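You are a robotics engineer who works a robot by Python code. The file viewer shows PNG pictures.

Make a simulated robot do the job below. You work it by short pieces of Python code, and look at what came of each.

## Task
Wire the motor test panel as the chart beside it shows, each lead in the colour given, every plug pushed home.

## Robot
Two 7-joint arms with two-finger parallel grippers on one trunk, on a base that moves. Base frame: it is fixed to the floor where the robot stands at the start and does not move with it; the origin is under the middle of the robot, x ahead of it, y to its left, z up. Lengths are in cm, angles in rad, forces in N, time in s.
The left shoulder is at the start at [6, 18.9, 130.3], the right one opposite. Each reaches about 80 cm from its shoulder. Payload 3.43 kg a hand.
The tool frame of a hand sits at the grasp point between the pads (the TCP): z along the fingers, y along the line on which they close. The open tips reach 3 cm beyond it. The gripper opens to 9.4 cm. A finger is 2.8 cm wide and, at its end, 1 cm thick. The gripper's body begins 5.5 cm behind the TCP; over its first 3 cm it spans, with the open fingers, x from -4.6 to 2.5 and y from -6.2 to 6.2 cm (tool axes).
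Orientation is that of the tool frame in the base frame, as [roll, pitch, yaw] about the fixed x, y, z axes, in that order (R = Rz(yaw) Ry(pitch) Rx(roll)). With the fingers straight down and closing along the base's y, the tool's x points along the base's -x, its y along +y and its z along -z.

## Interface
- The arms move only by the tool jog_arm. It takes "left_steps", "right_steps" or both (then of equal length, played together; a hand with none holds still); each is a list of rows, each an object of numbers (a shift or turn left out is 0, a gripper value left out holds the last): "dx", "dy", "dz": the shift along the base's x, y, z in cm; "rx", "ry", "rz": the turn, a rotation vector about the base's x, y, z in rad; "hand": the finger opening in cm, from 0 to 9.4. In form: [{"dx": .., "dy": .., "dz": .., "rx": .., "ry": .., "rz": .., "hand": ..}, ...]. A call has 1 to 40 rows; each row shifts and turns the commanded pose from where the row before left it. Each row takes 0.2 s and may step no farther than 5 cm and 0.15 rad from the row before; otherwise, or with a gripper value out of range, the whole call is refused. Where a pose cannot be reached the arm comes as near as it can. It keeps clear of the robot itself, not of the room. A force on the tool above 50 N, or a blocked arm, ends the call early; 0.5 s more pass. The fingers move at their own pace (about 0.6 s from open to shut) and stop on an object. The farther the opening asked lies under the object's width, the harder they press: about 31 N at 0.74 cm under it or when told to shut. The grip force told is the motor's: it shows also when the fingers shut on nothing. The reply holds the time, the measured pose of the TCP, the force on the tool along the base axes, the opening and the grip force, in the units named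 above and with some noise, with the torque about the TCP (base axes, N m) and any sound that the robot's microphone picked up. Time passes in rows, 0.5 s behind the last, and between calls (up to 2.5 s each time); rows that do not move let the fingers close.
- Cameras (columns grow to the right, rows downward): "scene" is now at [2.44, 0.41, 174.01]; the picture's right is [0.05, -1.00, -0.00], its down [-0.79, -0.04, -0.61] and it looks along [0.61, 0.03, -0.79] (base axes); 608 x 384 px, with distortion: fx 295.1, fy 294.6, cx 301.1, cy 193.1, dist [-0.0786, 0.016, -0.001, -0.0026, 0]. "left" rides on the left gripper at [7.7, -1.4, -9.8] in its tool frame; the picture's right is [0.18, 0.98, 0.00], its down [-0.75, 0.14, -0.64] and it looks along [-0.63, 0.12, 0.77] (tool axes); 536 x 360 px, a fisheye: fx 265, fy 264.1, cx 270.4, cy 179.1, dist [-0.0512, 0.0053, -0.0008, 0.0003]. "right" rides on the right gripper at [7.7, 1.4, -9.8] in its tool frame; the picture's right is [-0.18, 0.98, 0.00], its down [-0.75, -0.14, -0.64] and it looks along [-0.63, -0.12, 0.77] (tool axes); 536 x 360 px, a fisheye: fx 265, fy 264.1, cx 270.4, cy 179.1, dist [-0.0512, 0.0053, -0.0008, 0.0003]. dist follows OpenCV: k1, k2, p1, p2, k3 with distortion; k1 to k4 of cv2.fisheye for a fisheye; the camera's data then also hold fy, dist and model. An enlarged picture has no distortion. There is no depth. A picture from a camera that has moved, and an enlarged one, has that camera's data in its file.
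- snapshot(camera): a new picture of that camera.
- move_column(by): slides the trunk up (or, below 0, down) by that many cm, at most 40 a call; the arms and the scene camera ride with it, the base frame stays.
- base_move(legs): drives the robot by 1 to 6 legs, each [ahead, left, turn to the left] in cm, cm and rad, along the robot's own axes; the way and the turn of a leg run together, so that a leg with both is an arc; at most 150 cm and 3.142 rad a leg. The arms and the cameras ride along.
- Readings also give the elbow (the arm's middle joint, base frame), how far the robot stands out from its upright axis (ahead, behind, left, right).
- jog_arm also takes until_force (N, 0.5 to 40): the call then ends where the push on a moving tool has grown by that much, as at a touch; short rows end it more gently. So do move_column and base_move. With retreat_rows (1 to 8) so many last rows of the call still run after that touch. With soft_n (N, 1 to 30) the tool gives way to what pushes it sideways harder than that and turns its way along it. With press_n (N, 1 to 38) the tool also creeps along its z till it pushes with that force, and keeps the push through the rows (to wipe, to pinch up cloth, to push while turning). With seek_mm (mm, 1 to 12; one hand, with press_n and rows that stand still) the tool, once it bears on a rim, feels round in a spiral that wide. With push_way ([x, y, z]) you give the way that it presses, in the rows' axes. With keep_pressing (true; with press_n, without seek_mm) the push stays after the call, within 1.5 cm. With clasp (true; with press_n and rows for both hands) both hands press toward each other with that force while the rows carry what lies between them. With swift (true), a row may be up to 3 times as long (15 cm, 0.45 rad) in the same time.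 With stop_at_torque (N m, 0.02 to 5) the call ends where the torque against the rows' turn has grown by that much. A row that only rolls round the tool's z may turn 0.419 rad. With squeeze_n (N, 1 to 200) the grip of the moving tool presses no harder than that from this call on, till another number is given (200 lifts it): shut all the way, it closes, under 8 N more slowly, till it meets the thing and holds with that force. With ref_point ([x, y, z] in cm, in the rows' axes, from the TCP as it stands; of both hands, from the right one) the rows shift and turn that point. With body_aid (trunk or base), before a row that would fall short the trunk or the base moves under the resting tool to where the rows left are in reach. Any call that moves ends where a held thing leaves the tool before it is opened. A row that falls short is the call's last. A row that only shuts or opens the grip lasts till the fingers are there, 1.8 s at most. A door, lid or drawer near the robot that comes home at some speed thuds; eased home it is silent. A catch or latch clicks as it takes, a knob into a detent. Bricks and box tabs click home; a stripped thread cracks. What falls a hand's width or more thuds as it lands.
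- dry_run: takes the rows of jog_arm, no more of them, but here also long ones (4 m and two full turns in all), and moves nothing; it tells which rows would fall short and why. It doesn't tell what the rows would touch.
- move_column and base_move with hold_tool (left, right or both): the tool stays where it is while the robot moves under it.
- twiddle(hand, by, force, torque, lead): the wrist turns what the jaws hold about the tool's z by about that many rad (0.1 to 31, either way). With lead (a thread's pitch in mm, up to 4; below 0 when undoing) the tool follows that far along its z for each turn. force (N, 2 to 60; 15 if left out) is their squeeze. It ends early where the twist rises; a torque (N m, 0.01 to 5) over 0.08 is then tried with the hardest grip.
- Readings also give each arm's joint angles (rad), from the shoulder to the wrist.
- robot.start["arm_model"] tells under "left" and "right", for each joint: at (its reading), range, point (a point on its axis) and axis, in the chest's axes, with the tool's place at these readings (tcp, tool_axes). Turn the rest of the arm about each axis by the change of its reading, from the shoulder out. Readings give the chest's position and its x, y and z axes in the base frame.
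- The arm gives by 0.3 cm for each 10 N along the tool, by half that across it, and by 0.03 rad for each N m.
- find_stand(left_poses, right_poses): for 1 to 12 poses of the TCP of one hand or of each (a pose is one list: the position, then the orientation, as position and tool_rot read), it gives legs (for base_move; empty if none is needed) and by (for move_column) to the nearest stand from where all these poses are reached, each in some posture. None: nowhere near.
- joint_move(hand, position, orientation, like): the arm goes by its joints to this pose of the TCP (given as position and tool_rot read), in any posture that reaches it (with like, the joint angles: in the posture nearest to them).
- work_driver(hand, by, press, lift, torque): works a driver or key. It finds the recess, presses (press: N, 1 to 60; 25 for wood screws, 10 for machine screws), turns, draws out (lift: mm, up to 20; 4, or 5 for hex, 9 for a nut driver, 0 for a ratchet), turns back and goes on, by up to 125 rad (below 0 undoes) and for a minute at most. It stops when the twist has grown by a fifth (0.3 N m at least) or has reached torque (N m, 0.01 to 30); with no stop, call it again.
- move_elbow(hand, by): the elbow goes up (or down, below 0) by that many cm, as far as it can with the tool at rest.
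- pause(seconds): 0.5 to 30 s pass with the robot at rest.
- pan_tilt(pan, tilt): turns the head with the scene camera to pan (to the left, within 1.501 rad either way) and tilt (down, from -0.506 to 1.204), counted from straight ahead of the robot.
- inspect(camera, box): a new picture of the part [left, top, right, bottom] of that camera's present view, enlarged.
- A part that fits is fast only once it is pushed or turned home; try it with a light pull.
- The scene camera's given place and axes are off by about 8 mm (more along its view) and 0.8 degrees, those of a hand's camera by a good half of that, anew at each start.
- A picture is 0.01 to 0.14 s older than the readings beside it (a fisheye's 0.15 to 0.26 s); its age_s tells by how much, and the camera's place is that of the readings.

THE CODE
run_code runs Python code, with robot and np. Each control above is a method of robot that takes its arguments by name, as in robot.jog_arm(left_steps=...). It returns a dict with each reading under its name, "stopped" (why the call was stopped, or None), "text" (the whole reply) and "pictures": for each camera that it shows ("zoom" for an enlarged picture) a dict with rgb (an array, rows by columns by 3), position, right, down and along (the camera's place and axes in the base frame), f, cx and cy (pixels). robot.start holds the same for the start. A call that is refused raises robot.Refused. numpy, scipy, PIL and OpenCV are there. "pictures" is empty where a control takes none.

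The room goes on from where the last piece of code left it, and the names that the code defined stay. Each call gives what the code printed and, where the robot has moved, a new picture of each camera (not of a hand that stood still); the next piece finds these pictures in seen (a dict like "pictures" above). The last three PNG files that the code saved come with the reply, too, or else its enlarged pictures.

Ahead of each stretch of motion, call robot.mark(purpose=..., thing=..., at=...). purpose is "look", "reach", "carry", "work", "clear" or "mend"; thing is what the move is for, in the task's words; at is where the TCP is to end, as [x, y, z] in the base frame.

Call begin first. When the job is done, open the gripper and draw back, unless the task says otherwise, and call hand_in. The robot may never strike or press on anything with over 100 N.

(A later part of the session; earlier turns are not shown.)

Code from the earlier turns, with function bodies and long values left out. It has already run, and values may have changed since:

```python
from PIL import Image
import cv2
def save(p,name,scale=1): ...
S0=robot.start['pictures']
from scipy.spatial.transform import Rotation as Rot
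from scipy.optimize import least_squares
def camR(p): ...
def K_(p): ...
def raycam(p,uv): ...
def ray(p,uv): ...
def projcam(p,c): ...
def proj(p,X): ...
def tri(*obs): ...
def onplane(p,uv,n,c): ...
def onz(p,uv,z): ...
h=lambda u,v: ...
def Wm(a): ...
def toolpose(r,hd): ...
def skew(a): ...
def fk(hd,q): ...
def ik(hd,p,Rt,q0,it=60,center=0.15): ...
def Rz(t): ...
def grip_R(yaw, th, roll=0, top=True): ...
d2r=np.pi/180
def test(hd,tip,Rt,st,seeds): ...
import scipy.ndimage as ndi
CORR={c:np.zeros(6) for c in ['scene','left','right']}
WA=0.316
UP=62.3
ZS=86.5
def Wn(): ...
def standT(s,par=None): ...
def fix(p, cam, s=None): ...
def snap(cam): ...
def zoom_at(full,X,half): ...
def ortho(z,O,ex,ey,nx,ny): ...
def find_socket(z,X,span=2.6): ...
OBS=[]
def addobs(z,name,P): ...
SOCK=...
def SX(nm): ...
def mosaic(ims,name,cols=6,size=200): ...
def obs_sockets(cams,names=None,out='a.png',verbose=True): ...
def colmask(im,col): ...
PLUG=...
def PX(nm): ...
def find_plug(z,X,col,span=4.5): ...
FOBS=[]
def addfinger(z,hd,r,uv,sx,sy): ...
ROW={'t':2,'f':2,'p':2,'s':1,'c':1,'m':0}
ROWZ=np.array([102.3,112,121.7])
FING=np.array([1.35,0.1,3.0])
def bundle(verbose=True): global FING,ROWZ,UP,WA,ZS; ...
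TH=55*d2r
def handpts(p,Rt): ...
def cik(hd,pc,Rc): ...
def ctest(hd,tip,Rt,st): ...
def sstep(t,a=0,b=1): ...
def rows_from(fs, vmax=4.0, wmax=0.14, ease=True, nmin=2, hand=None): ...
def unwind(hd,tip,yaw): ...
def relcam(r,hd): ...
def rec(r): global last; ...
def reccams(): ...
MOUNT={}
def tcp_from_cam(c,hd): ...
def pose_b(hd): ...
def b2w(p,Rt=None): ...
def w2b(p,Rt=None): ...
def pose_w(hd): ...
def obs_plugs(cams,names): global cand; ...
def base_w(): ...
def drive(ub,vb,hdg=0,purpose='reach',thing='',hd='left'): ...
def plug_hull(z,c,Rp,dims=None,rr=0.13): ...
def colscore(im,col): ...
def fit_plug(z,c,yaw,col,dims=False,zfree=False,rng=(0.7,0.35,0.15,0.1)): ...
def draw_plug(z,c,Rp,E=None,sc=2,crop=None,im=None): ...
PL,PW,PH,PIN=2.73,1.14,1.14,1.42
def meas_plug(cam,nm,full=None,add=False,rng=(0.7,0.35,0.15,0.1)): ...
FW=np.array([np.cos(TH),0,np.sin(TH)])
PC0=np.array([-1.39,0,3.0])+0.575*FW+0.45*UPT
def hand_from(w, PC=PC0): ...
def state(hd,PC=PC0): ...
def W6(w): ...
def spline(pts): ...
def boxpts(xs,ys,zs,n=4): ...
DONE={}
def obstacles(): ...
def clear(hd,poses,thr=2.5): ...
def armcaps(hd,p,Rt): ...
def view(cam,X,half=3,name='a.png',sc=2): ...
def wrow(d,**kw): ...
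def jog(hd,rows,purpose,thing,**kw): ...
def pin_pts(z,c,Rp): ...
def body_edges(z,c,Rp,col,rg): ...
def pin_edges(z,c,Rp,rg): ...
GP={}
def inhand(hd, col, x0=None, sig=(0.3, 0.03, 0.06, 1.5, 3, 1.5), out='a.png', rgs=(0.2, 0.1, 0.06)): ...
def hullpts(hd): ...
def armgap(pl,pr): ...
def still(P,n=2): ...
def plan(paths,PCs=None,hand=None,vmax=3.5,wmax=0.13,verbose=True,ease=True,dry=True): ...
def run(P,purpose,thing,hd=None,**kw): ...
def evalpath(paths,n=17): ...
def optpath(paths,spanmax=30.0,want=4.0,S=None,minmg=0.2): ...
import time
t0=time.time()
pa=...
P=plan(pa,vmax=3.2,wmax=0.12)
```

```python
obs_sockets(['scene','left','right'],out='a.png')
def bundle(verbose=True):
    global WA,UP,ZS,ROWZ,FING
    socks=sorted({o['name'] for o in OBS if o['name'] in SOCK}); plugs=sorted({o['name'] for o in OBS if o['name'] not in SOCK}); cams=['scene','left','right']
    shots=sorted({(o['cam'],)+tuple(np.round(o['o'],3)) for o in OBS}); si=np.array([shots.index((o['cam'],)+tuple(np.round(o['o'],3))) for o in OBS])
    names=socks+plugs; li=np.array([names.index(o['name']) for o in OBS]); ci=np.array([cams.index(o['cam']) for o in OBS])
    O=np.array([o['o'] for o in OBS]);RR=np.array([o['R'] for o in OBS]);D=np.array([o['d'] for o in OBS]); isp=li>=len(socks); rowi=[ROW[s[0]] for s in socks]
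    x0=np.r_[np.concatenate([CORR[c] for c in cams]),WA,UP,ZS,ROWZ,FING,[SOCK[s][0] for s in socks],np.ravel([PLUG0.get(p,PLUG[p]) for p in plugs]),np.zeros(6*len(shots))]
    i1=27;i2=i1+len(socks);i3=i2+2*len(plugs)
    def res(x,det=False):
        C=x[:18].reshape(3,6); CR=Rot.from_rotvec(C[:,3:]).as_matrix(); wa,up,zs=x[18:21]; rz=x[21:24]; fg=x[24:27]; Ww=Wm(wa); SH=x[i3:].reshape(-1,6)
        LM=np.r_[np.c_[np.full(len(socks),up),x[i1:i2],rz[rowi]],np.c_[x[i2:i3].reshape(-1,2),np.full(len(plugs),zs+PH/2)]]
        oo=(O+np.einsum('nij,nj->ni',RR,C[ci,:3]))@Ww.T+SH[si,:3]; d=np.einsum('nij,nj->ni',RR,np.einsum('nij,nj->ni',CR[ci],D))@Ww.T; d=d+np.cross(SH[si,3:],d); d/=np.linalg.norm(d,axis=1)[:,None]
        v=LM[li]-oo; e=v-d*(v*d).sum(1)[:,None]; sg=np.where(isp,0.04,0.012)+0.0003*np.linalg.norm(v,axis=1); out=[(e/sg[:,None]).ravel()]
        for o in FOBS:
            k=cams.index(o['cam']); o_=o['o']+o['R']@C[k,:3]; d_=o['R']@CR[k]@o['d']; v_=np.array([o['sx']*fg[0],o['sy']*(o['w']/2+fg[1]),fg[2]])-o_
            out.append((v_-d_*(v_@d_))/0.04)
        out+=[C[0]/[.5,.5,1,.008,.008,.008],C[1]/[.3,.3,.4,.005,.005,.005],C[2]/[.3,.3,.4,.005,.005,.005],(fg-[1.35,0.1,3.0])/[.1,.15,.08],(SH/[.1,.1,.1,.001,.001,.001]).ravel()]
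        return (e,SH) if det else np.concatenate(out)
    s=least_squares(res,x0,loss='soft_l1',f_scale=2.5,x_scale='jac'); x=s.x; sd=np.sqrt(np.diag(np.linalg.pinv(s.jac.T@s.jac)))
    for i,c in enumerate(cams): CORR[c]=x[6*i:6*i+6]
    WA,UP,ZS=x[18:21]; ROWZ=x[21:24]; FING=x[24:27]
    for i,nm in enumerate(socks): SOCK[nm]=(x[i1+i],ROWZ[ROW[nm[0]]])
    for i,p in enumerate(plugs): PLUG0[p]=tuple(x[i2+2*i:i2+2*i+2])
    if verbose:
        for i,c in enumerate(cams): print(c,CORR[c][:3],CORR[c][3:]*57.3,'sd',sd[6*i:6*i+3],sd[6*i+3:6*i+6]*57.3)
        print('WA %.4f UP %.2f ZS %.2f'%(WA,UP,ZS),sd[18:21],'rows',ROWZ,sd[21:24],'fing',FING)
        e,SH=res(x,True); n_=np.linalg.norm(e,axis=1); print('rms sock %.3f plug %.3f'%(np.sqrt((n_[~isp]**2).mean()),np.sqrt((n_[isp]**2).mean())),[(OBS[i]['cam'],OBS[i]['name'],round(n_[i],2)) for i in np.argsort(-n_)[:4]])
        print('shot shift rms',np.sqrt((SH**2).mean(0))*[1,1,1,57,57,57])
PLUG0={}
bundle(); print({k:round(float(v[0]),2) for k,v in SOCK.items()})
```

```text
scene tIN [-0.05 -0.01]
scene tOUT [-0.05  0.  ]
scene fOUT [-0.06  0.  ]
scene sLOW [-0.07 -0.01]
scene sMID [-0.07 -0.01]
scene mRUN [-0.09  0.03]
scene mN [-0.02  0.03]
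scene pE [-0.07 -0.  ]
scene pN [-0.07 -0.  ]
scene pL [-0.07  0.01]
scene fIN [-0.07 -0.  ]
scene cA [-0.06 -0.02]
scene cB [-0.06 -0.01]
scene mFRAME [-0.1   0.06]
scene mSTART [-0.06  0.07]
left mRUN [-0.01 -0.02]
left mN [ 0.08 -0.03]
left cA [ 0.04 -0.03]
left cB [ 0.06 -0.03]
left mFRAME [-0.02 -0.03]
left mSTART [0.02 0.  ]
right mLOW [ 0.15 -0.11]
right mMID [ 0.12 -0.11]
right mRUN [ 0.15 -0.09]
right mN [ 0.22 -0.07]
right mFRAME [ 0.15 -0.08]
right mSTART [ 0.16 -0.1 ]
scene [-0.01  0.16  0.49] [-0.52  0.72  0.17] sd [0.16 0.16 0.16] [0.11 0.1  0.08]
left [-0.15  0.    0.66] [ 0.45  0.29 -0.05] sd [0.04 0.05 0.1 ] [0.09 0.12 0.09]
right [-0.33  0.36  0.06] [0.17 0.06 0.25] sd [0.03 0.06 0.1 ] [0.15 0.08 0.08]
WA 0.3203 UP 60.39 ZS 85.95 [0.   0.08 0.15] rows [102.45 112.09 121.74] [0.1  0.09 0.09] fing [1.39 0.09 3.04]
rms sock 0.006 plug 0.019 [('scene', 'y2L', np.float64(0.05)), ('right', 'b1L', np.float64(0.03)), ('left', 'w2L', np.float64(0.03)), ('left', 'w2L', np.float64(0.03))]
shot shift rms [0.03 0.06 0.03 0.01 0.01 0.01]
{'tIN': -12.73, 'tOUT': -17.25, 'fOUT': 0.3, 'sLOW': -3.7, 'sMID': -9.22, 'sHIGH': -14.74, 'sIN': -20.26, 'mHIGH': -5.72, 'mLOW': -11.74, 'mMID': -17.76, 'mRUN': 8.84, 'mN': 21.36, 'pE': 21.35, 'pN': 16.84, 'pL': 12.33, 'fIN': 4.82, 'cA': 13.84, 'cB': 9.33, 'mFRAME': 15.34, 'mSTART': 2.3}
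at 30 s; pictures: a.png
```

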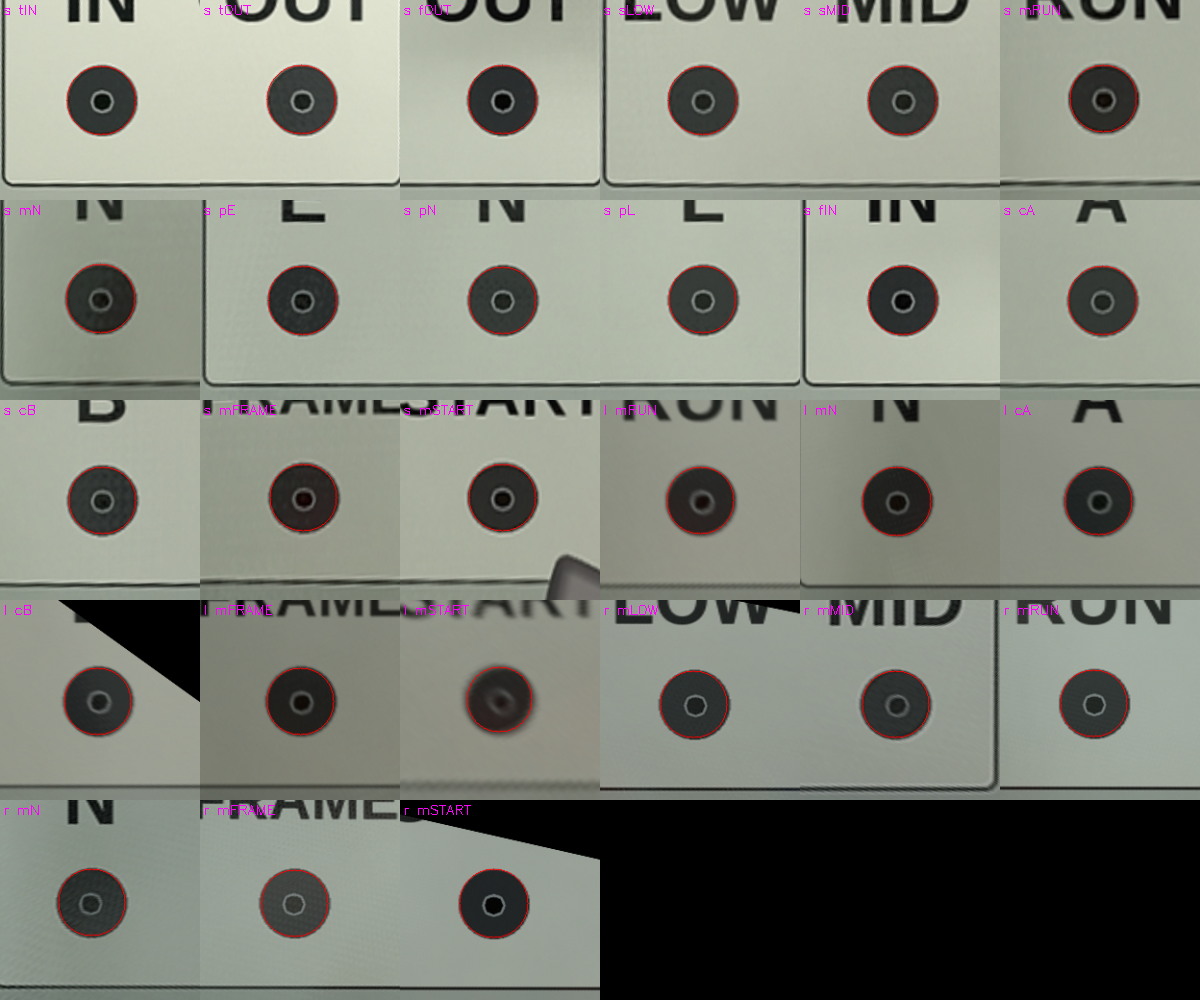

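```python
def pre_state(hd,sock,gap=0.8,roll=0):
    g=GP[hd]; x=g['x']; w=np.r_[0,0,0,-x[5]*np.cos(roll*d2r)+x[4]*np.sin(roll*d2r)*0,roll,0]
    w[3]=0; w[5]=0
    p,Rt=hand_from(w); ax=Rt@g['R'][:,0]; w[3]-=0.7*np.arctan2(ax[1],ax[0])/d2r; w[5]-=0.7*np.arcsin(ax[2])/d2r
    p,Rt=hand_from(w); w[:3]=SX(sock)-[gap,0,0]-(p+Rt@g['tip']); return w
def sees(hd,pose,X):
    p,Rt=pose; o=p+Rt@MOUNT[hd][0]; Rc=Rt@MOUNT[hd][1]; uv=projcam(S0[hd],(np.array(X)-o)@Rc)[0]
    ok=np.hypot(uv[0]-270,uv[1]-180)<255 and 10<uv[1]<215 and not(185<uv[0]<365 and uv[1]>100)
    return ok,uv
def best_wait(hd,other_w,X,grid,spanmax=27,target=None,n=6):
    out=[];po=hand_from(other_w)
    import itertools
    for w in itertools.product(*grid):
        ps=hand_from(W6(w)); ok,uv=sees(hd,ps,X)
        if spanmax and np.linalg.norm(np.array(w[:3])-other_w[:3])>spanmax: continue
        mg=armcaps(hd,*ps)[1]
        if mg<0.18: continue
        g=armgap(ps,po) if hd=='left' else armgap(po,ps)
        if g[0]<3: continue
        d=0 if target is None else np.linalg.norm((W6(w)-target)*[1,1,1,.25,.25,0])
        out.append((round(min(g[0],5)+8*min(mg,.35)+3*ok-0.15*d,1),w,round(g[0],1),round(mg,2),ok,uv.round(0)))
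    out.sort(key=lambda t:-t[0])
    for x in out[:n]: print(*x)
    return out
wR=pre_state('right','mFRAME'); print(wR)
o=best_wait('left',wR,SX('mFRAME'),[(48,52,55),(29,32,35),(108,113,118),(5,15,25),(5,15,25)],target=pre_state('left','pE',4,20))
```

```text
[ 56.93  15.35 102.45   0.07   0.     0.42]
9.1 (55, 32, 118, 5, 15) 6.3 0.43 True [420. 179.]
9.1 (55, 32, 118, 5, 25) 5.2 0.43 True [447. 173.]
9.0 (52, 32, 118, 5, 15) 6.0 0.34 True [421. 157.]
9.0 (55, 32, 118, 15, 15) 5.2 0.46 True [424. 203.]
8.9 (52, 32, 118, 5, 25) 4.9 0.34 True [447. 150.]
8.9 (52, 32, 118, 15, 5) 5.4 0.35 True [401. 185.]
at 30 s; pictures: none, as the robot has not moved
```

```python
def refine(cam,near=None,nmax=7,show=None):
    full=snap(cam); rays=[];ims=[]
    names=[s for s in SOCK if s not in DONE]
    names.sort(key=lambda s:np.linalg.norm(SX(s)-(full['position'] if near is None else near)))
    for nm in names:
        if len(rays)>=nmax: break
        z=zoom_at(full,SX(nm),3)
        if z is None: continue
        Pp,im=find_socket(z,SX(nm))
        if Pp is None or np.linalg.norm(Pp-SX(nm))>0.8: continue
        d=Pp-z['position']; rays.append((nm,d/np.linalg.norm(d))); ims.append((nm,im))
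    if not rays: print(cam,'no sockets'); return full,np.zeros(6)
    D=np.array([d for _,d in rays]); X=np.array([SX(nm) for nm,_ in rays])
    def res(y):
        d=D+np.cross(y[3:],D); d/=np.linalg.norm(d,axis=1)[:,None]; v=X-full['position']-y[:3]; e=v-d*(v*d).sum(1)[:,None]
        return np.r_[e.ravel()/0.02,y/[.12,.12,.12,.0015,.0015,.0015]]
    s=least_squares(res,np.zeros(6),loss='soft_l1',f_scale=2); y=s.x
    print(cam,'refined',[nm for nm,_ in rays],y[:3],y[3:]*57.3,'rms %.3f'%(np.sqrt((s.fun[:-6]**2).mean())*0.02))
    if show: mosaic(ims,show)
    return full,y
def shifted(z,y):
    q=dict(z); Rc=Rot.from_rotvec(y[3:]).as_matrix()@camR(z); q.update(position=z['position']+y[:3],right=Rc[:,0],down=Rc[:,1],along=Rc[:,2]); return q
def plug_world(hd,y):
    p,Rt=pose_w(hd); o=snap(hd)['position']; dR=Rot.from_rotvec(y[3:]).as_matrix(); p=o+y[:3]+dR@(p-o); Rt=dR@Rt; g=GP[hd]
    return p+Rt@g['c'],Rt@g['R'],p+Rt@g['tip'],(p,Rt)
def show_align(z,c,Rp,sock,sc=2,crop=2.6):
    im=cv2.resize(np.asarray(z['rgb']).astype(np.uint8),None,fx=sc,fy=sc,interpolation=cv2.INTER_CUBIC); T=lambda uv:np.round((np.array(uv)+.5)*sc-.5).astype(np.int32)
    an=np.linspace(0,6.283,30)
    if sock:
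        for rr in(0.9,0.22): cv2.polylines(im,[T(proj(z,SX(sock)+rr*np.c_[0*an,np.cos(an),np.sin(an)]))],True,(255,0,0),1)
    Pp,_=pin_pts(z,c,Rp)
    for e in T(proj(z,Pp)): cv2.circle(im,tuple(map(int,e)),1,(0,255,0),-1)
    return draw_plug(z,c+0*Rp[:,0],Rp,None,sc,crop=None,im=im) if not crop else cv2.getRectSubPix(draw_plug(z,c,Rp,None,sc,im=im),(2*int(crop*sc*z['f']/((c-z['position'])@z['along'])),)*2,tuple(map(float,T(proj(z,c+Rp[:,0]*1.6)[0]))))
P=plan({'right':[[49,8,102.7,0],[52,15,102.5,0],list(wR)],'left':[[46.5,30,112,12,16],[50,32,117,8,16],[52,32,118,8,16]]},vmax=3.0)
if P['ok']:
    r=run(still(P),'carry','green lead to MOTOR FRAME',hd='right')
    fR,yR=refine('right',SX('mFRAME')); fL,yL=refine('left',SX('mFRAME'))
    c,Rp,tip,_=plug_world('right',yR); print('tip-socket',tip-SX('mFRAME'))
    zR=shifted(zoom_at(fR,tip,2.6),yR); zL=shifted(zoom_at(fL,tip,2.6),yL)
    Image.fromarray(show_align(zR,c,Rp,'mFRAME')).save('a.png'); Image.fromarray(show_align(zL,c,Rp,'mFRAME',sc=3)).save('b.png')
```

```text
clear {'right': {'fing/panel': 2.4}, 'left': {}} gap 5.2 (t 0.88) margins 0.24 0.30 span 24.3 rows 8 every row is in reach
left state [ 51.78  31.96 118.14   8.32  16.01   0.21] F [ 0.08 -0.46 -0.17] w 1.12 31.2 q [ 0.13 -0.14  0.45  2.07  0.7  -0.27  2.24]
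right state [ 57.17  15.26 102.51   0.23   0.01   0.1 ] F [ 0.31  0.1  -0.11] w 1.09 30.8 q [-0.78  0.61  0.49  1.38  1.37 -0.62  2.32]
right refined ['mN', 'mRUN', 'mSTART', 'mHIGH'] [-0.01  0.03  0.02] [-0.08  0.    0.07] rms 0.006
left refined ['mFRAME', 'mN', 'mRUN', 'cA', 'cB', 'mSTART', 'pN'] [ 0.14  0.13 -0.09] [-0.1  -0.04 -0.02] rms 0.007
tip-socket [-0.57 -0.06  0.06]
at 32 s; pictures: scene, right, left, a.png, b.png
```

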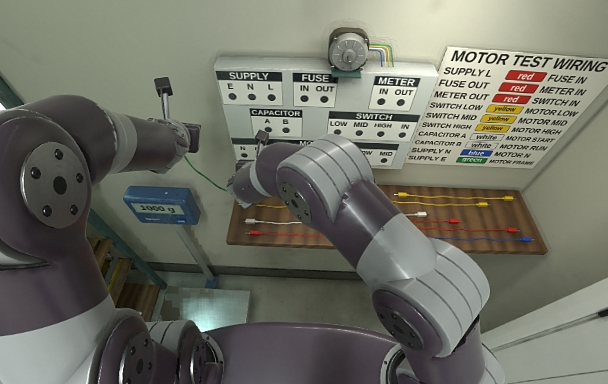

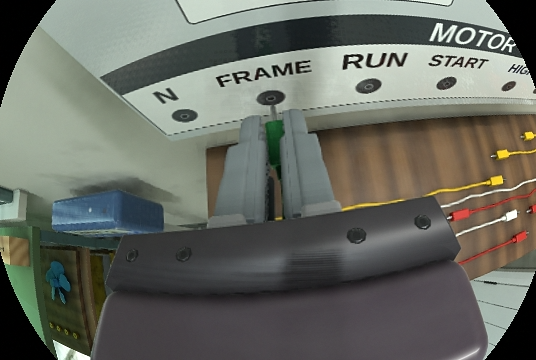

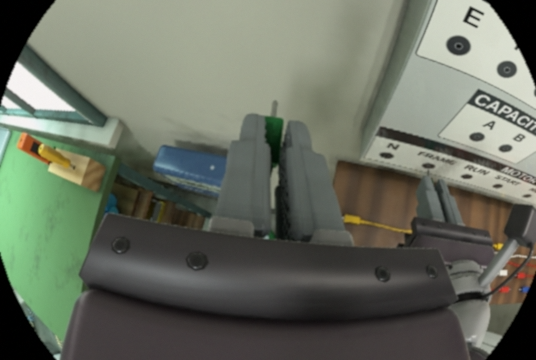

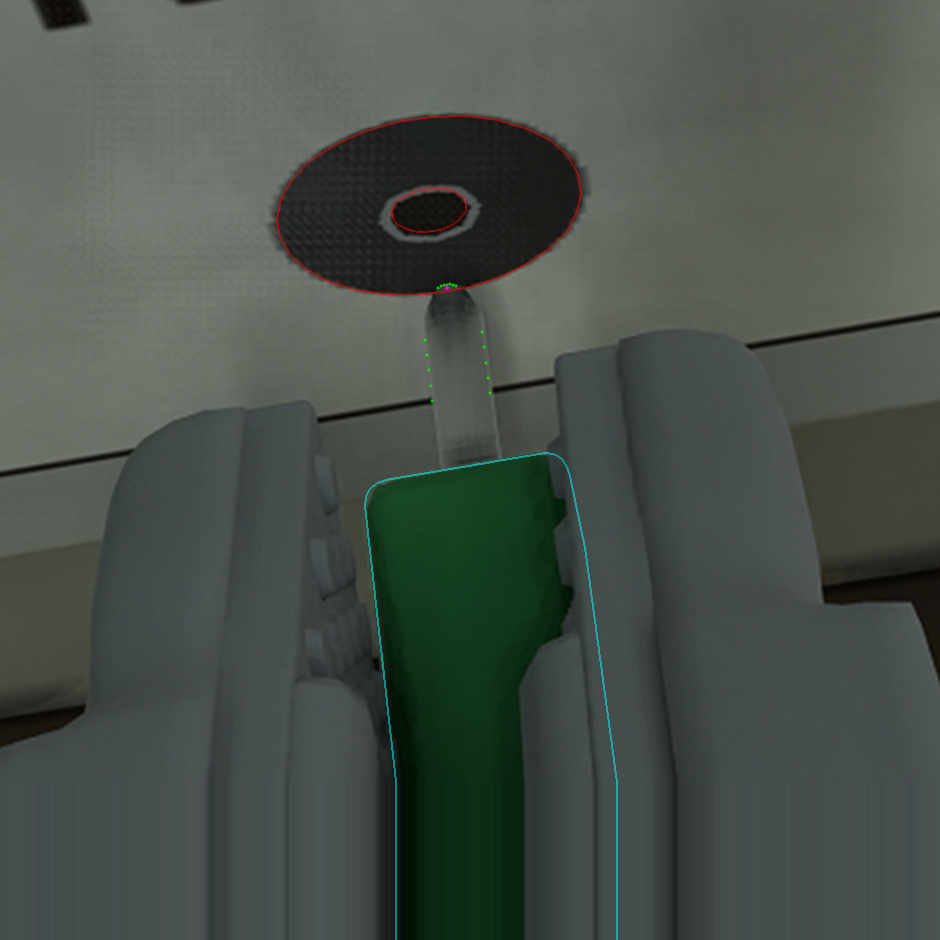

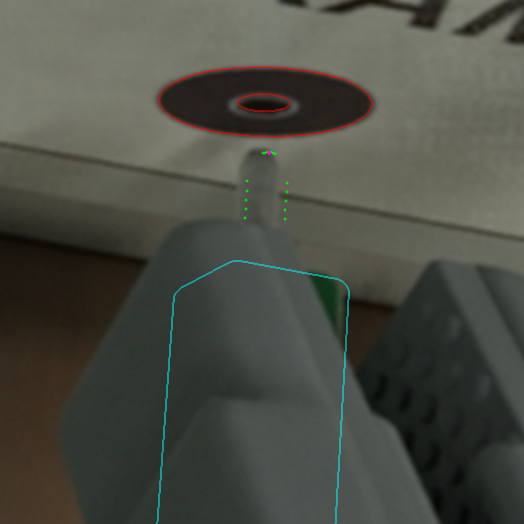

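```python
def pin_score(z,c,Rp):
    Pp,N=pin_pts(z,c,Rp); im=np.log(cv2.GaussianBlur(np.asarray(z['rgb']).astype(np.float32),(0,0),0.8)+10) if '_lg' not in z else z['_lg']; z['_lg']=im
    dd=0.035; A=proj(z,Pp+dd*N); B=proj(z,Pp-dd*N)
    g=np.stack([ndi.map_coordinates(im[...,i],[A[:,1],A[:,0]],order=1,mode='nearest')-ndi.map_coordinates(im[...,i],[B[:,1],B[:,0]],order=1,mode='nearest') for i in range(3)],1)
    return np.sqrt(np.linalg.norm(g,axis=1)).mean()
def side_fix(hd,zS,y,apply=True,lim=0.5):
    c,Rp,tip,(p,Rt)=plug_world(hd,y); o=snap(hd)['position']+y[:3]; d=(tip-o)/np.linalg.norm(tip-o)
    ss=np.arange(-lim,lim,0.02); sc_=ndi.gaussian_filter1d([pin_score(zS,c+s*d,Rp) for s in ss],1.5); s=ss[np.argmax(sc_)]
    print('side view: shift along ray %.2f -> '%s,s*d,'score',sc_.max().round(2),np.median(sc_).round(2))
    if apply:
        g=GP[hd]; g['c']=g['c']+Rt.T@(s*d); g['tip']=g['tip']+Rt.T@(s*d); g['x'][:3]+=(Rt@grip_R(0,TH).T).T@(s*d)
    return s
side_fix('right',zL,yR); c,Rp,tip,_=plug_world('right',yR); e=tip-SX('mFRAME'); print(e,GP['right']['x'])
Image.fromarray(show_align(zL,c,Rp,'mFRAME',sc=4)).save('b.png')
rows=[wrow([0.1,-e[1],-e[2]]),wrow([0.15,0,0])]+[wrow([0.15,0,0])]*5
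r=jog('right',rows,'work','green plug into MOTOR FRAME',until_force=6); print(r['text'])
def check(hd,sock,side=None,names=('a.png','b.png')):
    f,y=refine(hd,SX(sock)); c,Rp,tip,_=plug_world(hd,y); print('tip-socket',tip-SX(sock))
    z=shifted(zoom_at(f,c+Rp[:,0]*1.6,2.6),y); Image.fromarray(show_align(z,c,Rp,sock)).save(names[0])
    if side:
        f2,y2=refine(side,SX(sock)); z2=zoom_at(f2,tip,2.6)
        if z2 is not None: Image.fromarray(show_align(shifted(z2,y2),c,Rp,sock,sc=4)).save(names[1])
    return tip-SX(sock),y
e,y=check('right','mFRAME','left')
```

```text
side view: shift along ray 0.12 ->  [ 0.06  0.01 -0.1 ] score 0.52 0.31
[-0.5  -0.05 -0.04] [-0.06  0.   -0.09  0.2  -0.6  -0.09]
right state [ 57.86  15.17 102.6    0.29  -0.06   0.37] F [-3.32  0.15  0.2 ] w 1.09 31.0 q [-0.77  0.63  0.48  1.36  1.37 -0.62  2.31]
time: 34.2
left_position: [37.45, 45.11, 120.39]
left_tool_rot: [-2.675, -0.913, 0.087]
left_ft_force: [-0.5, 0.6, 0.0]
left_moment: [-0.02, -0.03, -0.02]
left_width: 1.12
left_grip_force: 30.6
left_joint angles: [0.127, -0.141, 0.445, 2.066, 0.696, -0.272, 2.243]
left_elbow: [4.56, 25.37, 148.5]
right_position: [47.96, 31.93, 105.01]
right_tool_rot: [3.139, -0.969, 0.326]
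right_ft_force: [-3.2, -0.9, 0.2]
right_moment: [0.0, 0.01, -0.01]
right_width: 1.09
right_grip_force: 31.0
right_joint angles: [-0.768, 0.627, 0.482, 1.36, 1.374, -0.62, 2.307]
right_elbow: [22.9, 9.13, 135.67]
right joints allow a turn about the tool's z of: [1.396, -5.411]
trunk travel left (down, up): [-76.0, 23.0]
robot x, y, heading: [-0.88, 2.77, 0.32]
stands out: [58.3, 25.3, 31.5, 28.0]
chest position: [-0.4, 3.1, 118.72]
chest axes: [[0.9497, 0.3132, -0.0006], [-0.3132, 0.9497, -0.0011], [0.0002, 0.0012, 1.0]]
head pan, tilt: [0.052, 0.915]
right refined ['mN', 'mRUN', 'mSTART', 'mHIGH'] [-0.14  0.22 -0.1 ] [-0.01  0.02  0.01] rms 0.004
tip-socket [ 0.06  0.06 -0.06]
left refined ['mN', 'mRUN', 'cA', 'cB', 'mSTART', 'pN', 'pE'] [ 0.05  0.13 -0.04] [-0.11 -0.08 -0.02] rms 0.008
at 34 s; pictures: scene, right, a.png, b.png
```

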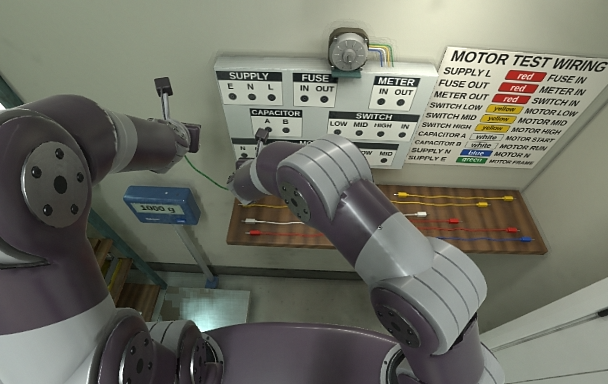

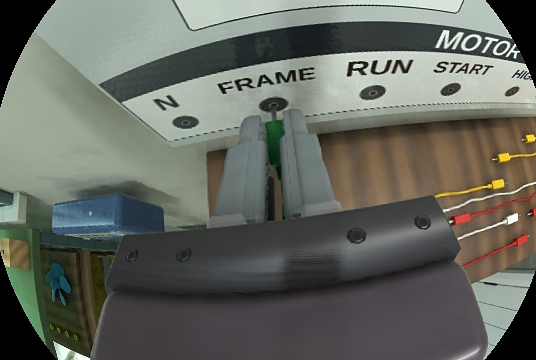

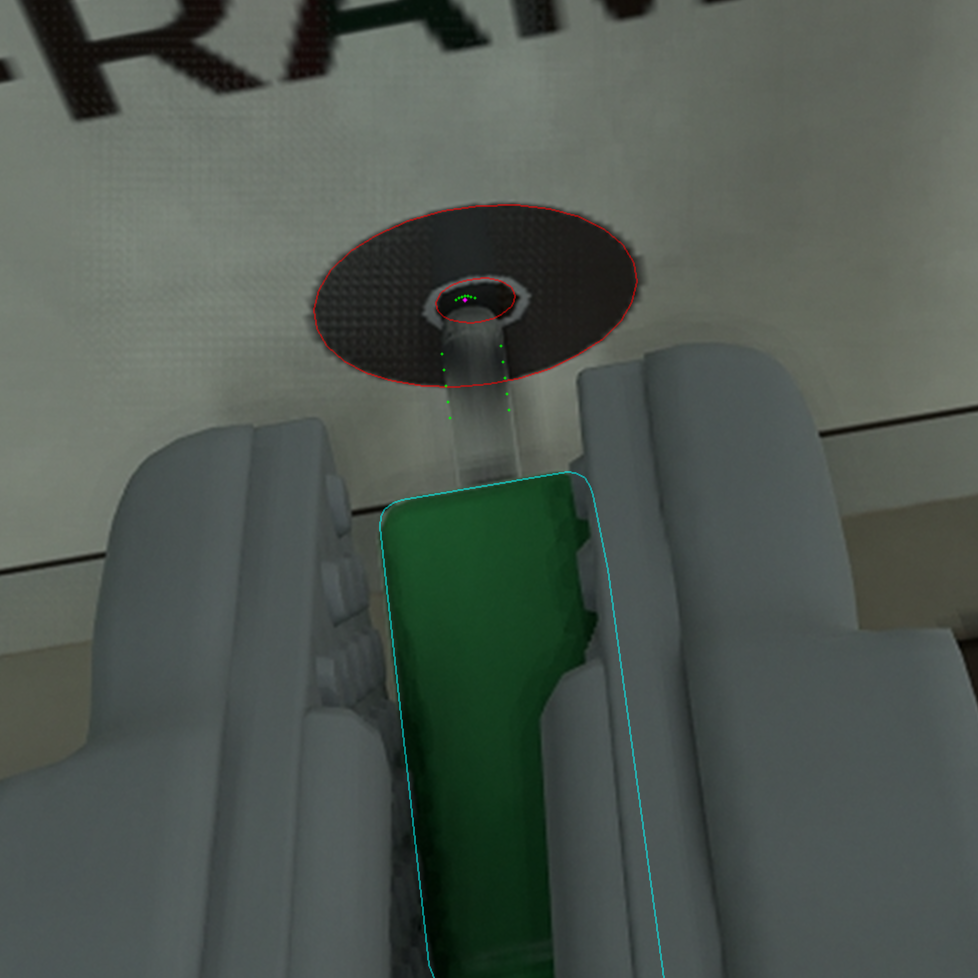

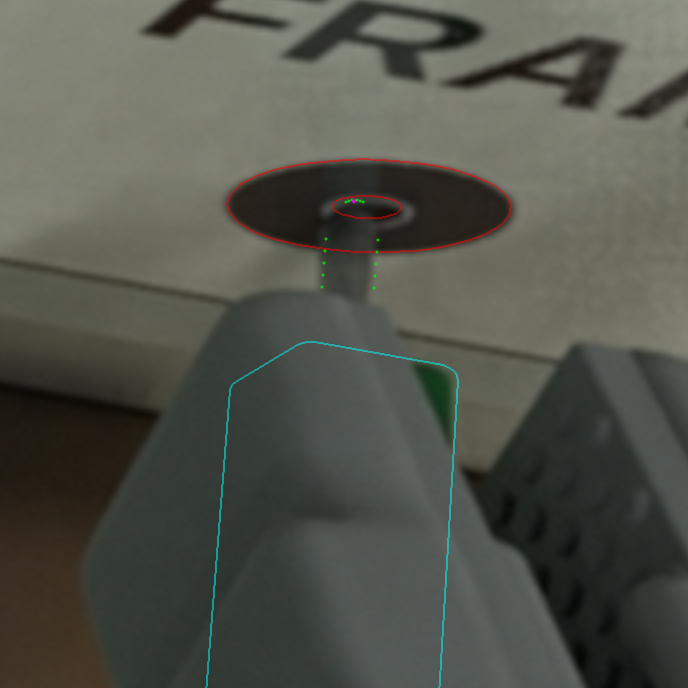

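```python
rows=[wrow([0,-0.03,0.13]),dict(dx=0)]+[wrow([0.15,0,0])]*6+[dict(dx=0)]*2
r=jog('right',rows,'work','green plug into MOTOR FRAME',until_force=9)
e,y=check('right','mFRAME','left')
```

```text
right state [ 58.59  15.21 102.57   0.12  -0.09   0.26] F [-6.68  0.45  0.53] w 1.09 30.5 q [-0.76  0.65  0.46  1.34  1.4  -0.61  2.27]
right refined ['mN', 'mRUN', 'mSTART', 'mHIGH'] [-0.07  0.13  0.06] [-0.07  0.    0.08] rms 0.007
tip-socket [0.85 0.   0.07]
left refined ['mN', 'mRUN', 'cA', 'cB', 'mSTART', 'pN', 'pE'] [-0.06  0.18 -0.01] [-0.07 -0.06  0.02] rms 0.007
at 36 s; pictures: scene, right, a.png, b.png
```

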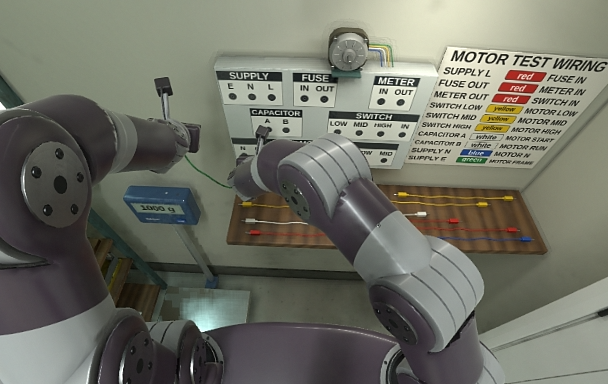

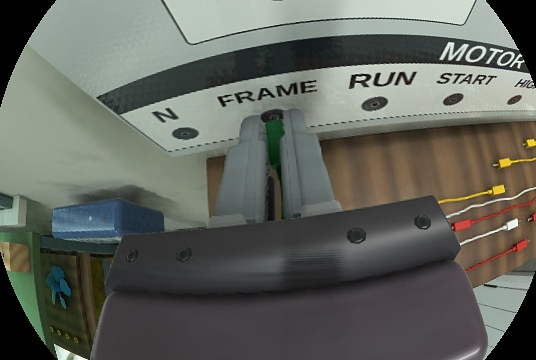

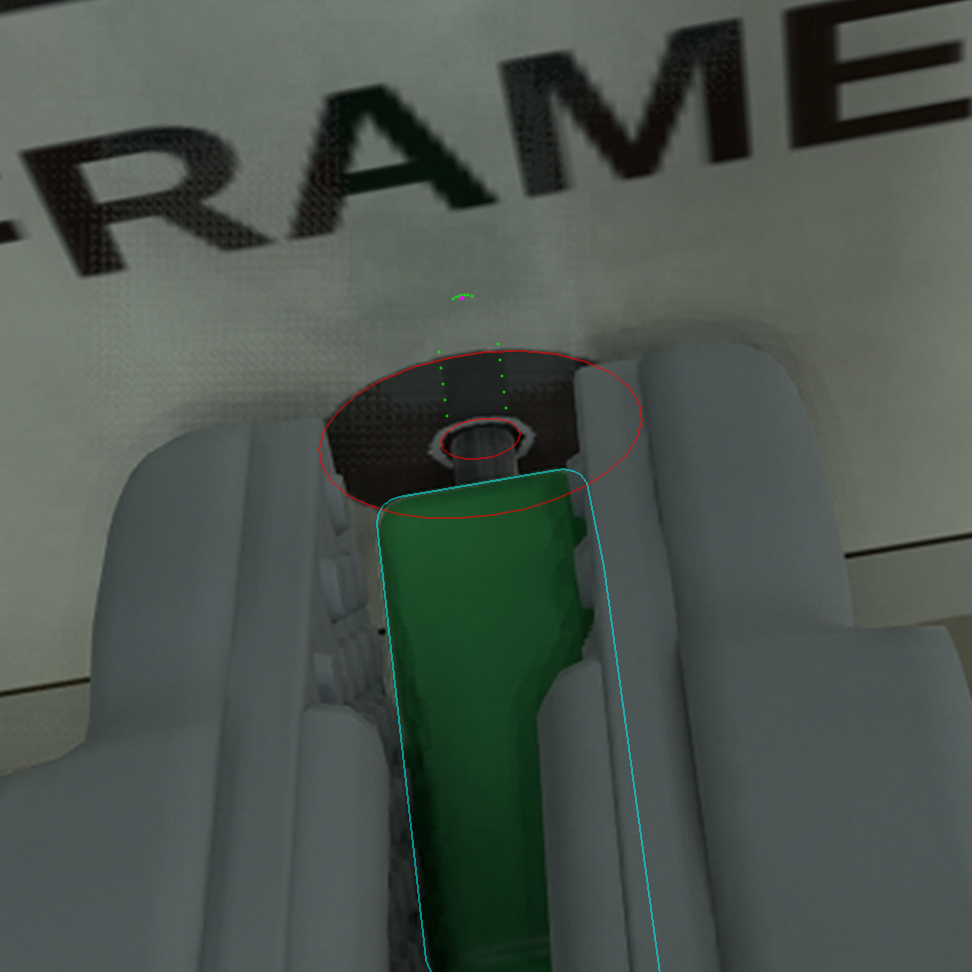

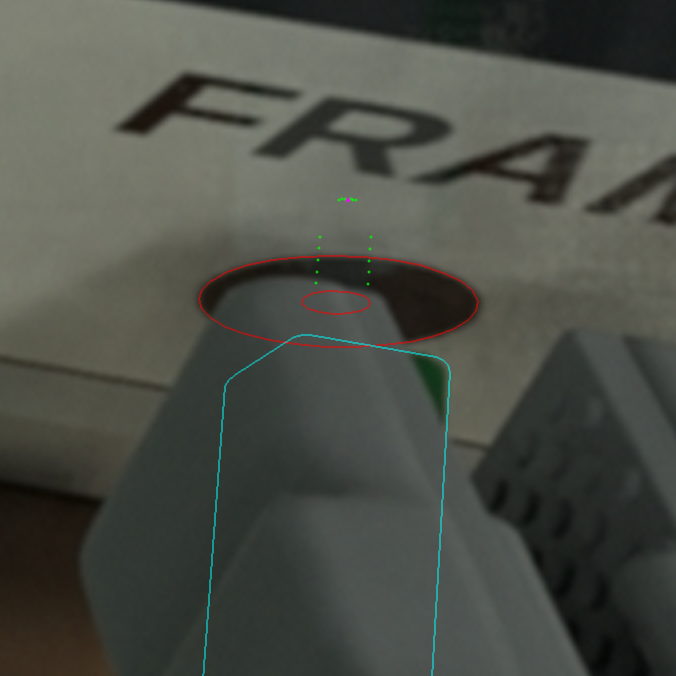

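```python
rows=[wrow([0.15,0,0])]*7+[dict(dx=0)]*2
r=jog('right',rows,'work','green plug into MOTOR FRAME',until_force=11)
e,y=check('right','mFRAME','left')
```

```text
right state [ 59.08  15.23 102.61   0.1   -0.16  -0.27] F [-17.93  -0.15  -1.16] w 1.09 30.8 q [-0.75  0.67  0.44  1.33  1.43 -0.59  2.23]
STOPPED stopped in row 9 (right hand): the force on the tool changed by as much as was asked; the commanded pose now lies on the row's line, as far along as the tool got
['heard: snap', "stopped in row 9 (right hand): the force on the tool changed by as much as was asked; the commanded pose now lies on the row's line, as far along as the tool got"]
right refined ['mN', 'mRUN', 'mSTART', 'mHIGH'] [-0.06  0.11  0.04] [-0.07  0.    0.05] rms 0.007
tip-socket [ 1.36 -0.    0.07]
left refined ['mN', 'mRUN', 'cA', 'cB', 'mSTART', 'pN', 'pE'] [ 0.2   0.29 -0.02] [-0.11 -0.03 -0.02] rms 0.006
at 39 s; pictures: scene, right, a.png, b.png
```

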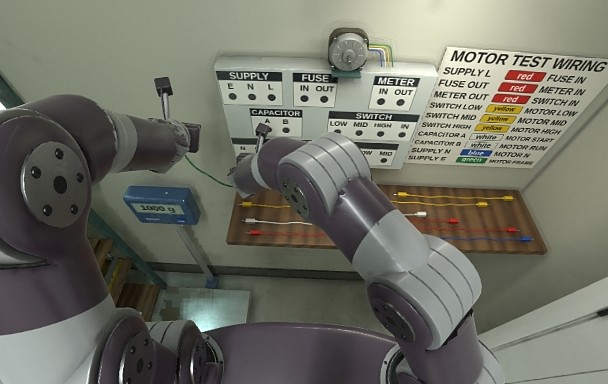

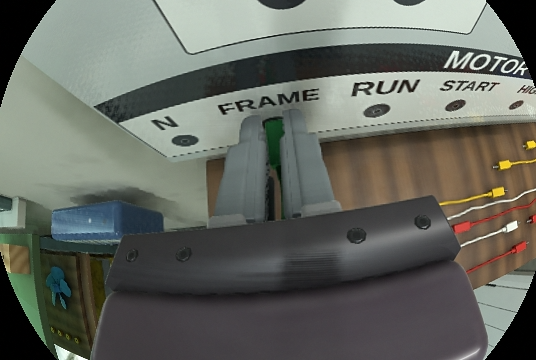

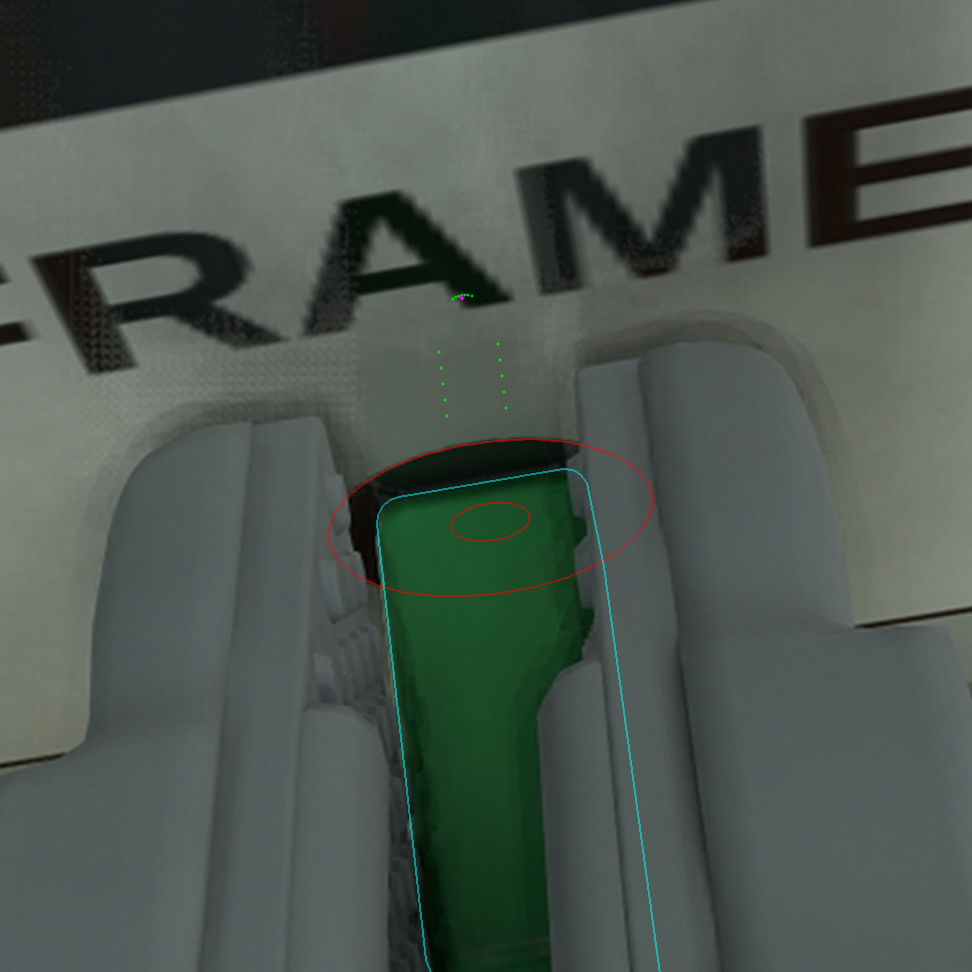

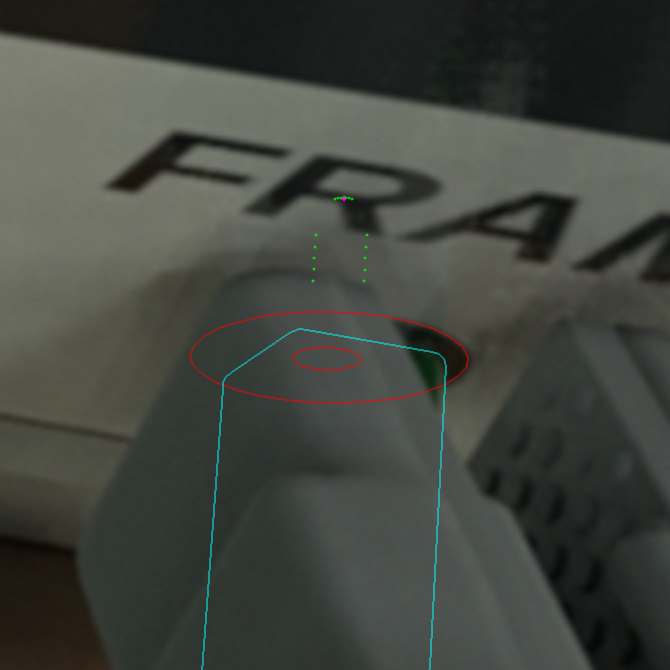

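```python
rows=[wrow([-0.5,0,0]),wrow([-0.45,0,0]),wrow([-0.25,0,0]),wrow([-0.15,0,0])]+[dict(dx=0)]*3
r=jog('right',rows,'work','light pull on the green plug')
e,y=check('right','mFRAME')
```

```text
right state [ 57.92  15.3  102.62  -0.05  -0.3    0.02] F [-1.25 -1.62  2.83] w 1.09 31.8 q [-0.77  0.64  0.47  1.36  1.41 -0.62  2.27]
['heard: pop']
right refined ['mFRAME', 'mN', 'mRUN', 'mSTART', 'mHIGH'] [-0.04  0.06  0.01] [-0.06  0.    0.07] rms 0.004
tip-socket [0.22 0.01 0.05]
at 40 s; pictures: scene, right, a.png
```

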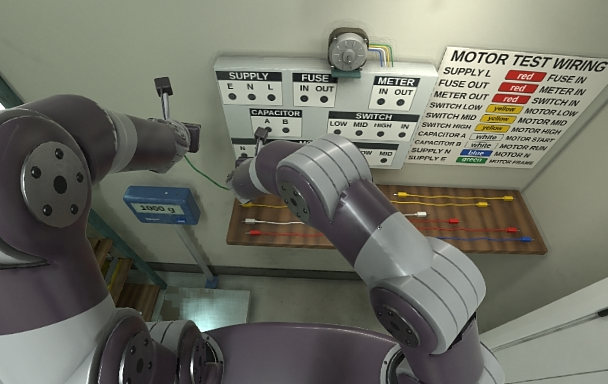

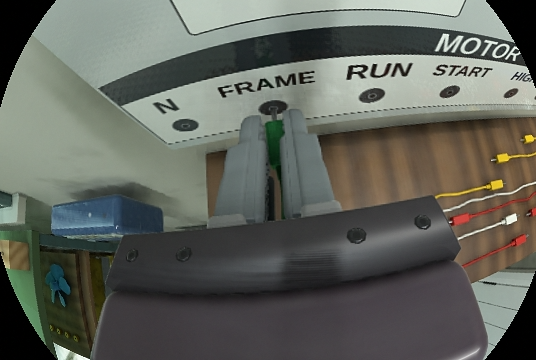

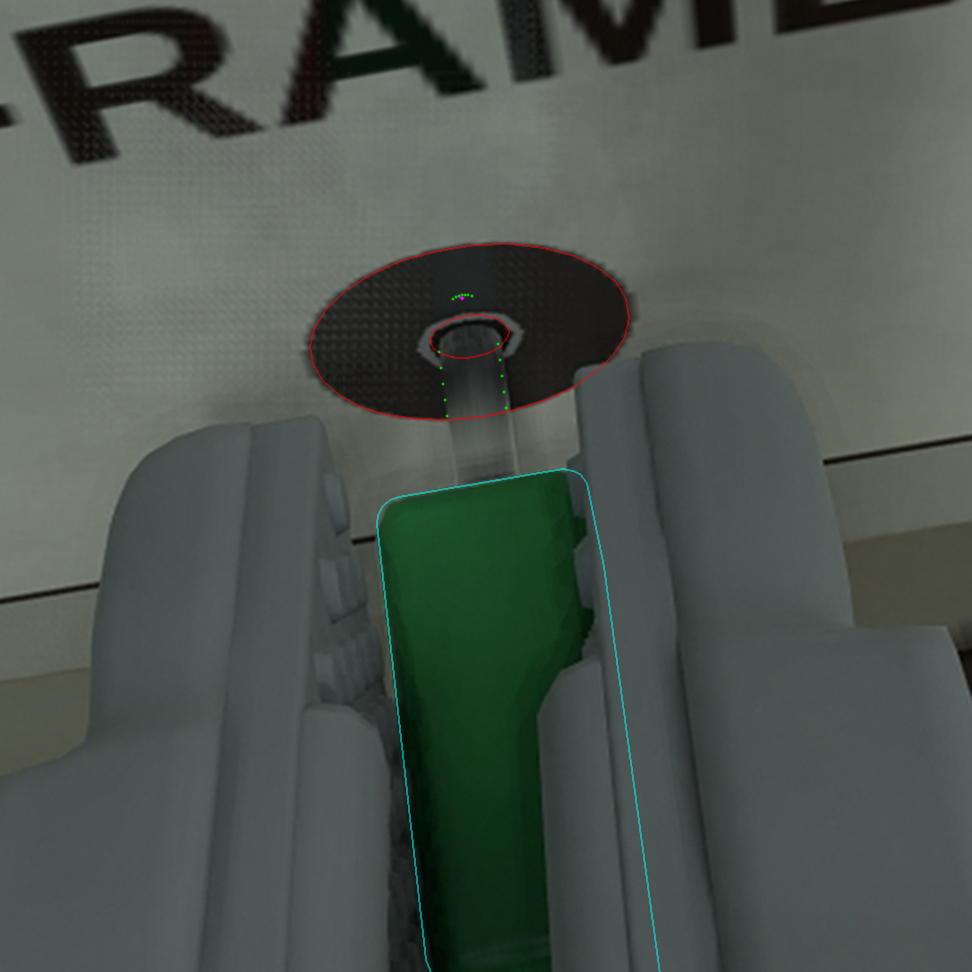

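```python
rows=[wrow([0.2,0,0.04])]+[wrow([0.2,0,0])]*6+[wrow([0.12,0,0])]*9
r=jog('right',rows,'mend','green plug into MOTOR FRAME',until_force=15)
e,y=check('right','mFRAME')
r=jog('right',[wrow([-0.2,0,0]),wrow([-0.15,0,0])]+[dict(dx=0)]*3,'work','light pull on the green plug')
e,y=check('right','mFRAME')
```

```text
right state [ 59.03  15.13 102.68   0.05  -0.36  -0.61] F [-6.1  -0.93  4.4 ] w 1.09 31.3 q [-0.75  0.67  0.43  1.32  1.45 -0.59  2.21]
STOPPED stopped in row 14 (right hand): the force on the tool changed by as much as was asked; the commanded pose now lies on the row's line, as far along as the tool got
['heard: snap', "stopped in row 14 (right hand): the force on the tool changed by as much as was asked; the commanded pose now lies on the row's line, as far along as the tool got"]
right refined ['mN', 'mRUN', 'mSTART', 'mHIGH'] [-0.01  0.21 -0.02] [-0.05  0.    0.09] rms 0.006
tip-socket [1.36 0.   0.06]
right state [ 58.98  15.14 102.67   0.21  -0.41   0.06] F [-1.    2.1   2.35] w 1.09 30.6 q [-0.75  0.66  0.45  1.33  1.41 -0.6   2.24]
right refined ['mN', 'mRUN', 'mSTART', 'mHIGH'] [ 0.05  0.19 -0.04] [-0.01 -0.    0.07] rms 0.004
tip-socket [1.36 0.   0.06]
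at 44 s; pictures: scene, right, a.png
```

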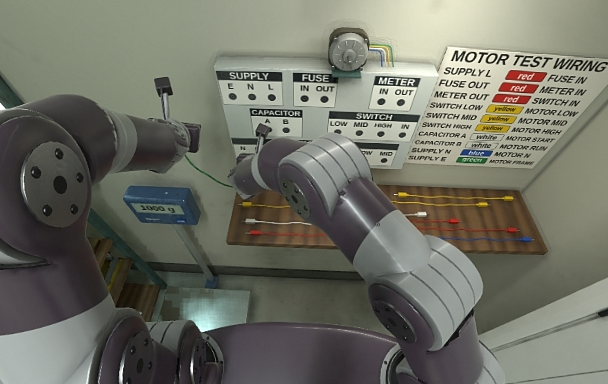

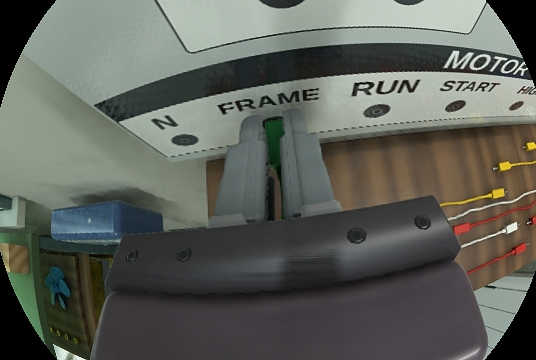

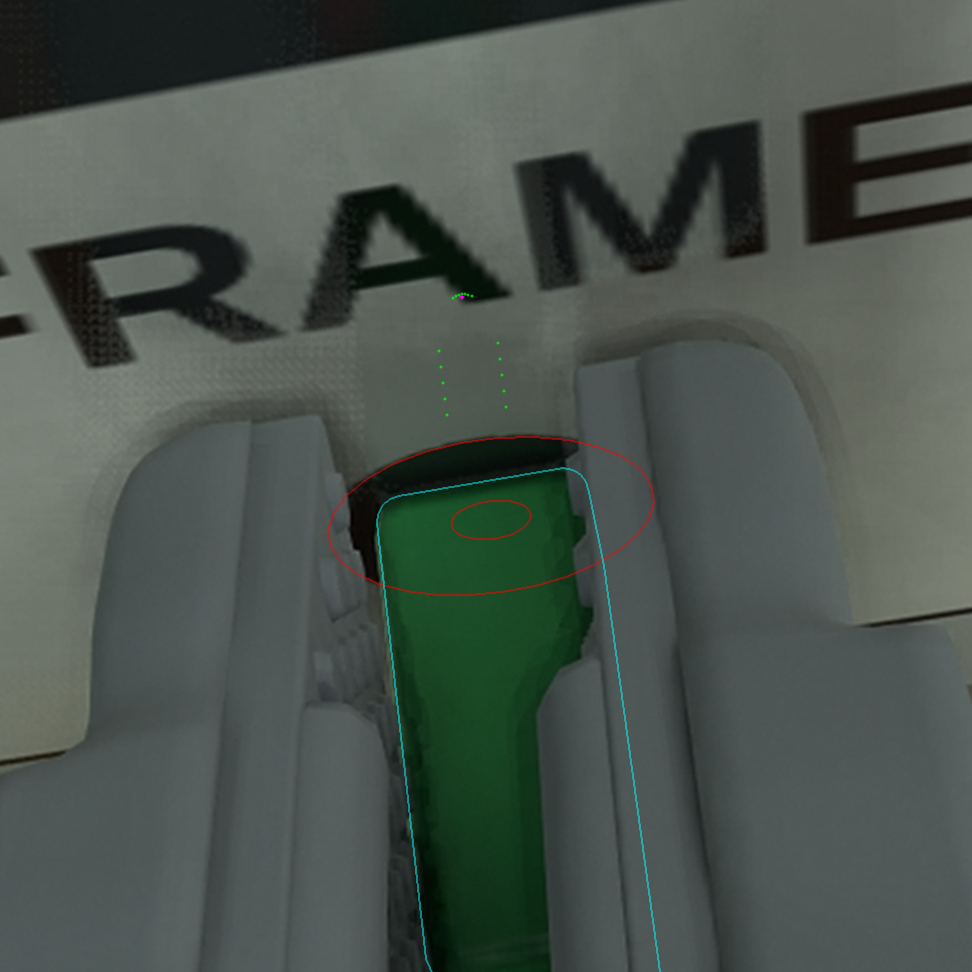

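```python
r=jog('right',[wrow([-0.12,0,0.03]),wrow([-0.12,0,0.03])]+[dict(dx=0)]*3,'work','light pull on the green plug')
e,y=check('right','mFRAME')
wL=pre_state('left','pE',0.7,20); print(wL)
o=best_wait('right',wL,SX('pE'),[(46,50,54),(-4,0,4),(108,114,120,126),(-15,0,15),(0,15)],spanmax=None,target=state('right'))
```

```text
right state [ 59.05  15.15 102.62   0.17  -0.38   0.18] F [3.8  0.69 2.41] w 1.09 30.9 q [-0.75  0.66  0.46  1.33  1.41 -0.61  2.25]
right refined ['mN', 'mRUN', 'mSTART', 'mHIGH'] [-0.02  0.18 -0.  ] [-0.04  0.    0.04] rms 0.006
tip-socket [ 1.36 -0.    0.06]
[ 56.45  21.37 121.72   0.41  20.    -1.18]
7.9 (50, 4, 114, -15, 15) 5.7 0.39 True [ 45. 128.]
7.7 (54, 0, 114, -15, 15) 7.7 0.4 True [ 30. 184.]
7.7 (54, 4, 114, 0, 15) 7.9 0.29 True [ 54. 112.]
7.6 (54, 4, 120, 0, 15) 6.1 0.49 True [101. 132.]
7.6 (54, 4, 120, 15, 0) 5.9 0.46 True [96. 68.]
7.5 (46, 4, 114, -15, 15) 6.7 0.34 True [51. 99.]
at 45 s; pictures: scene, a.png
```

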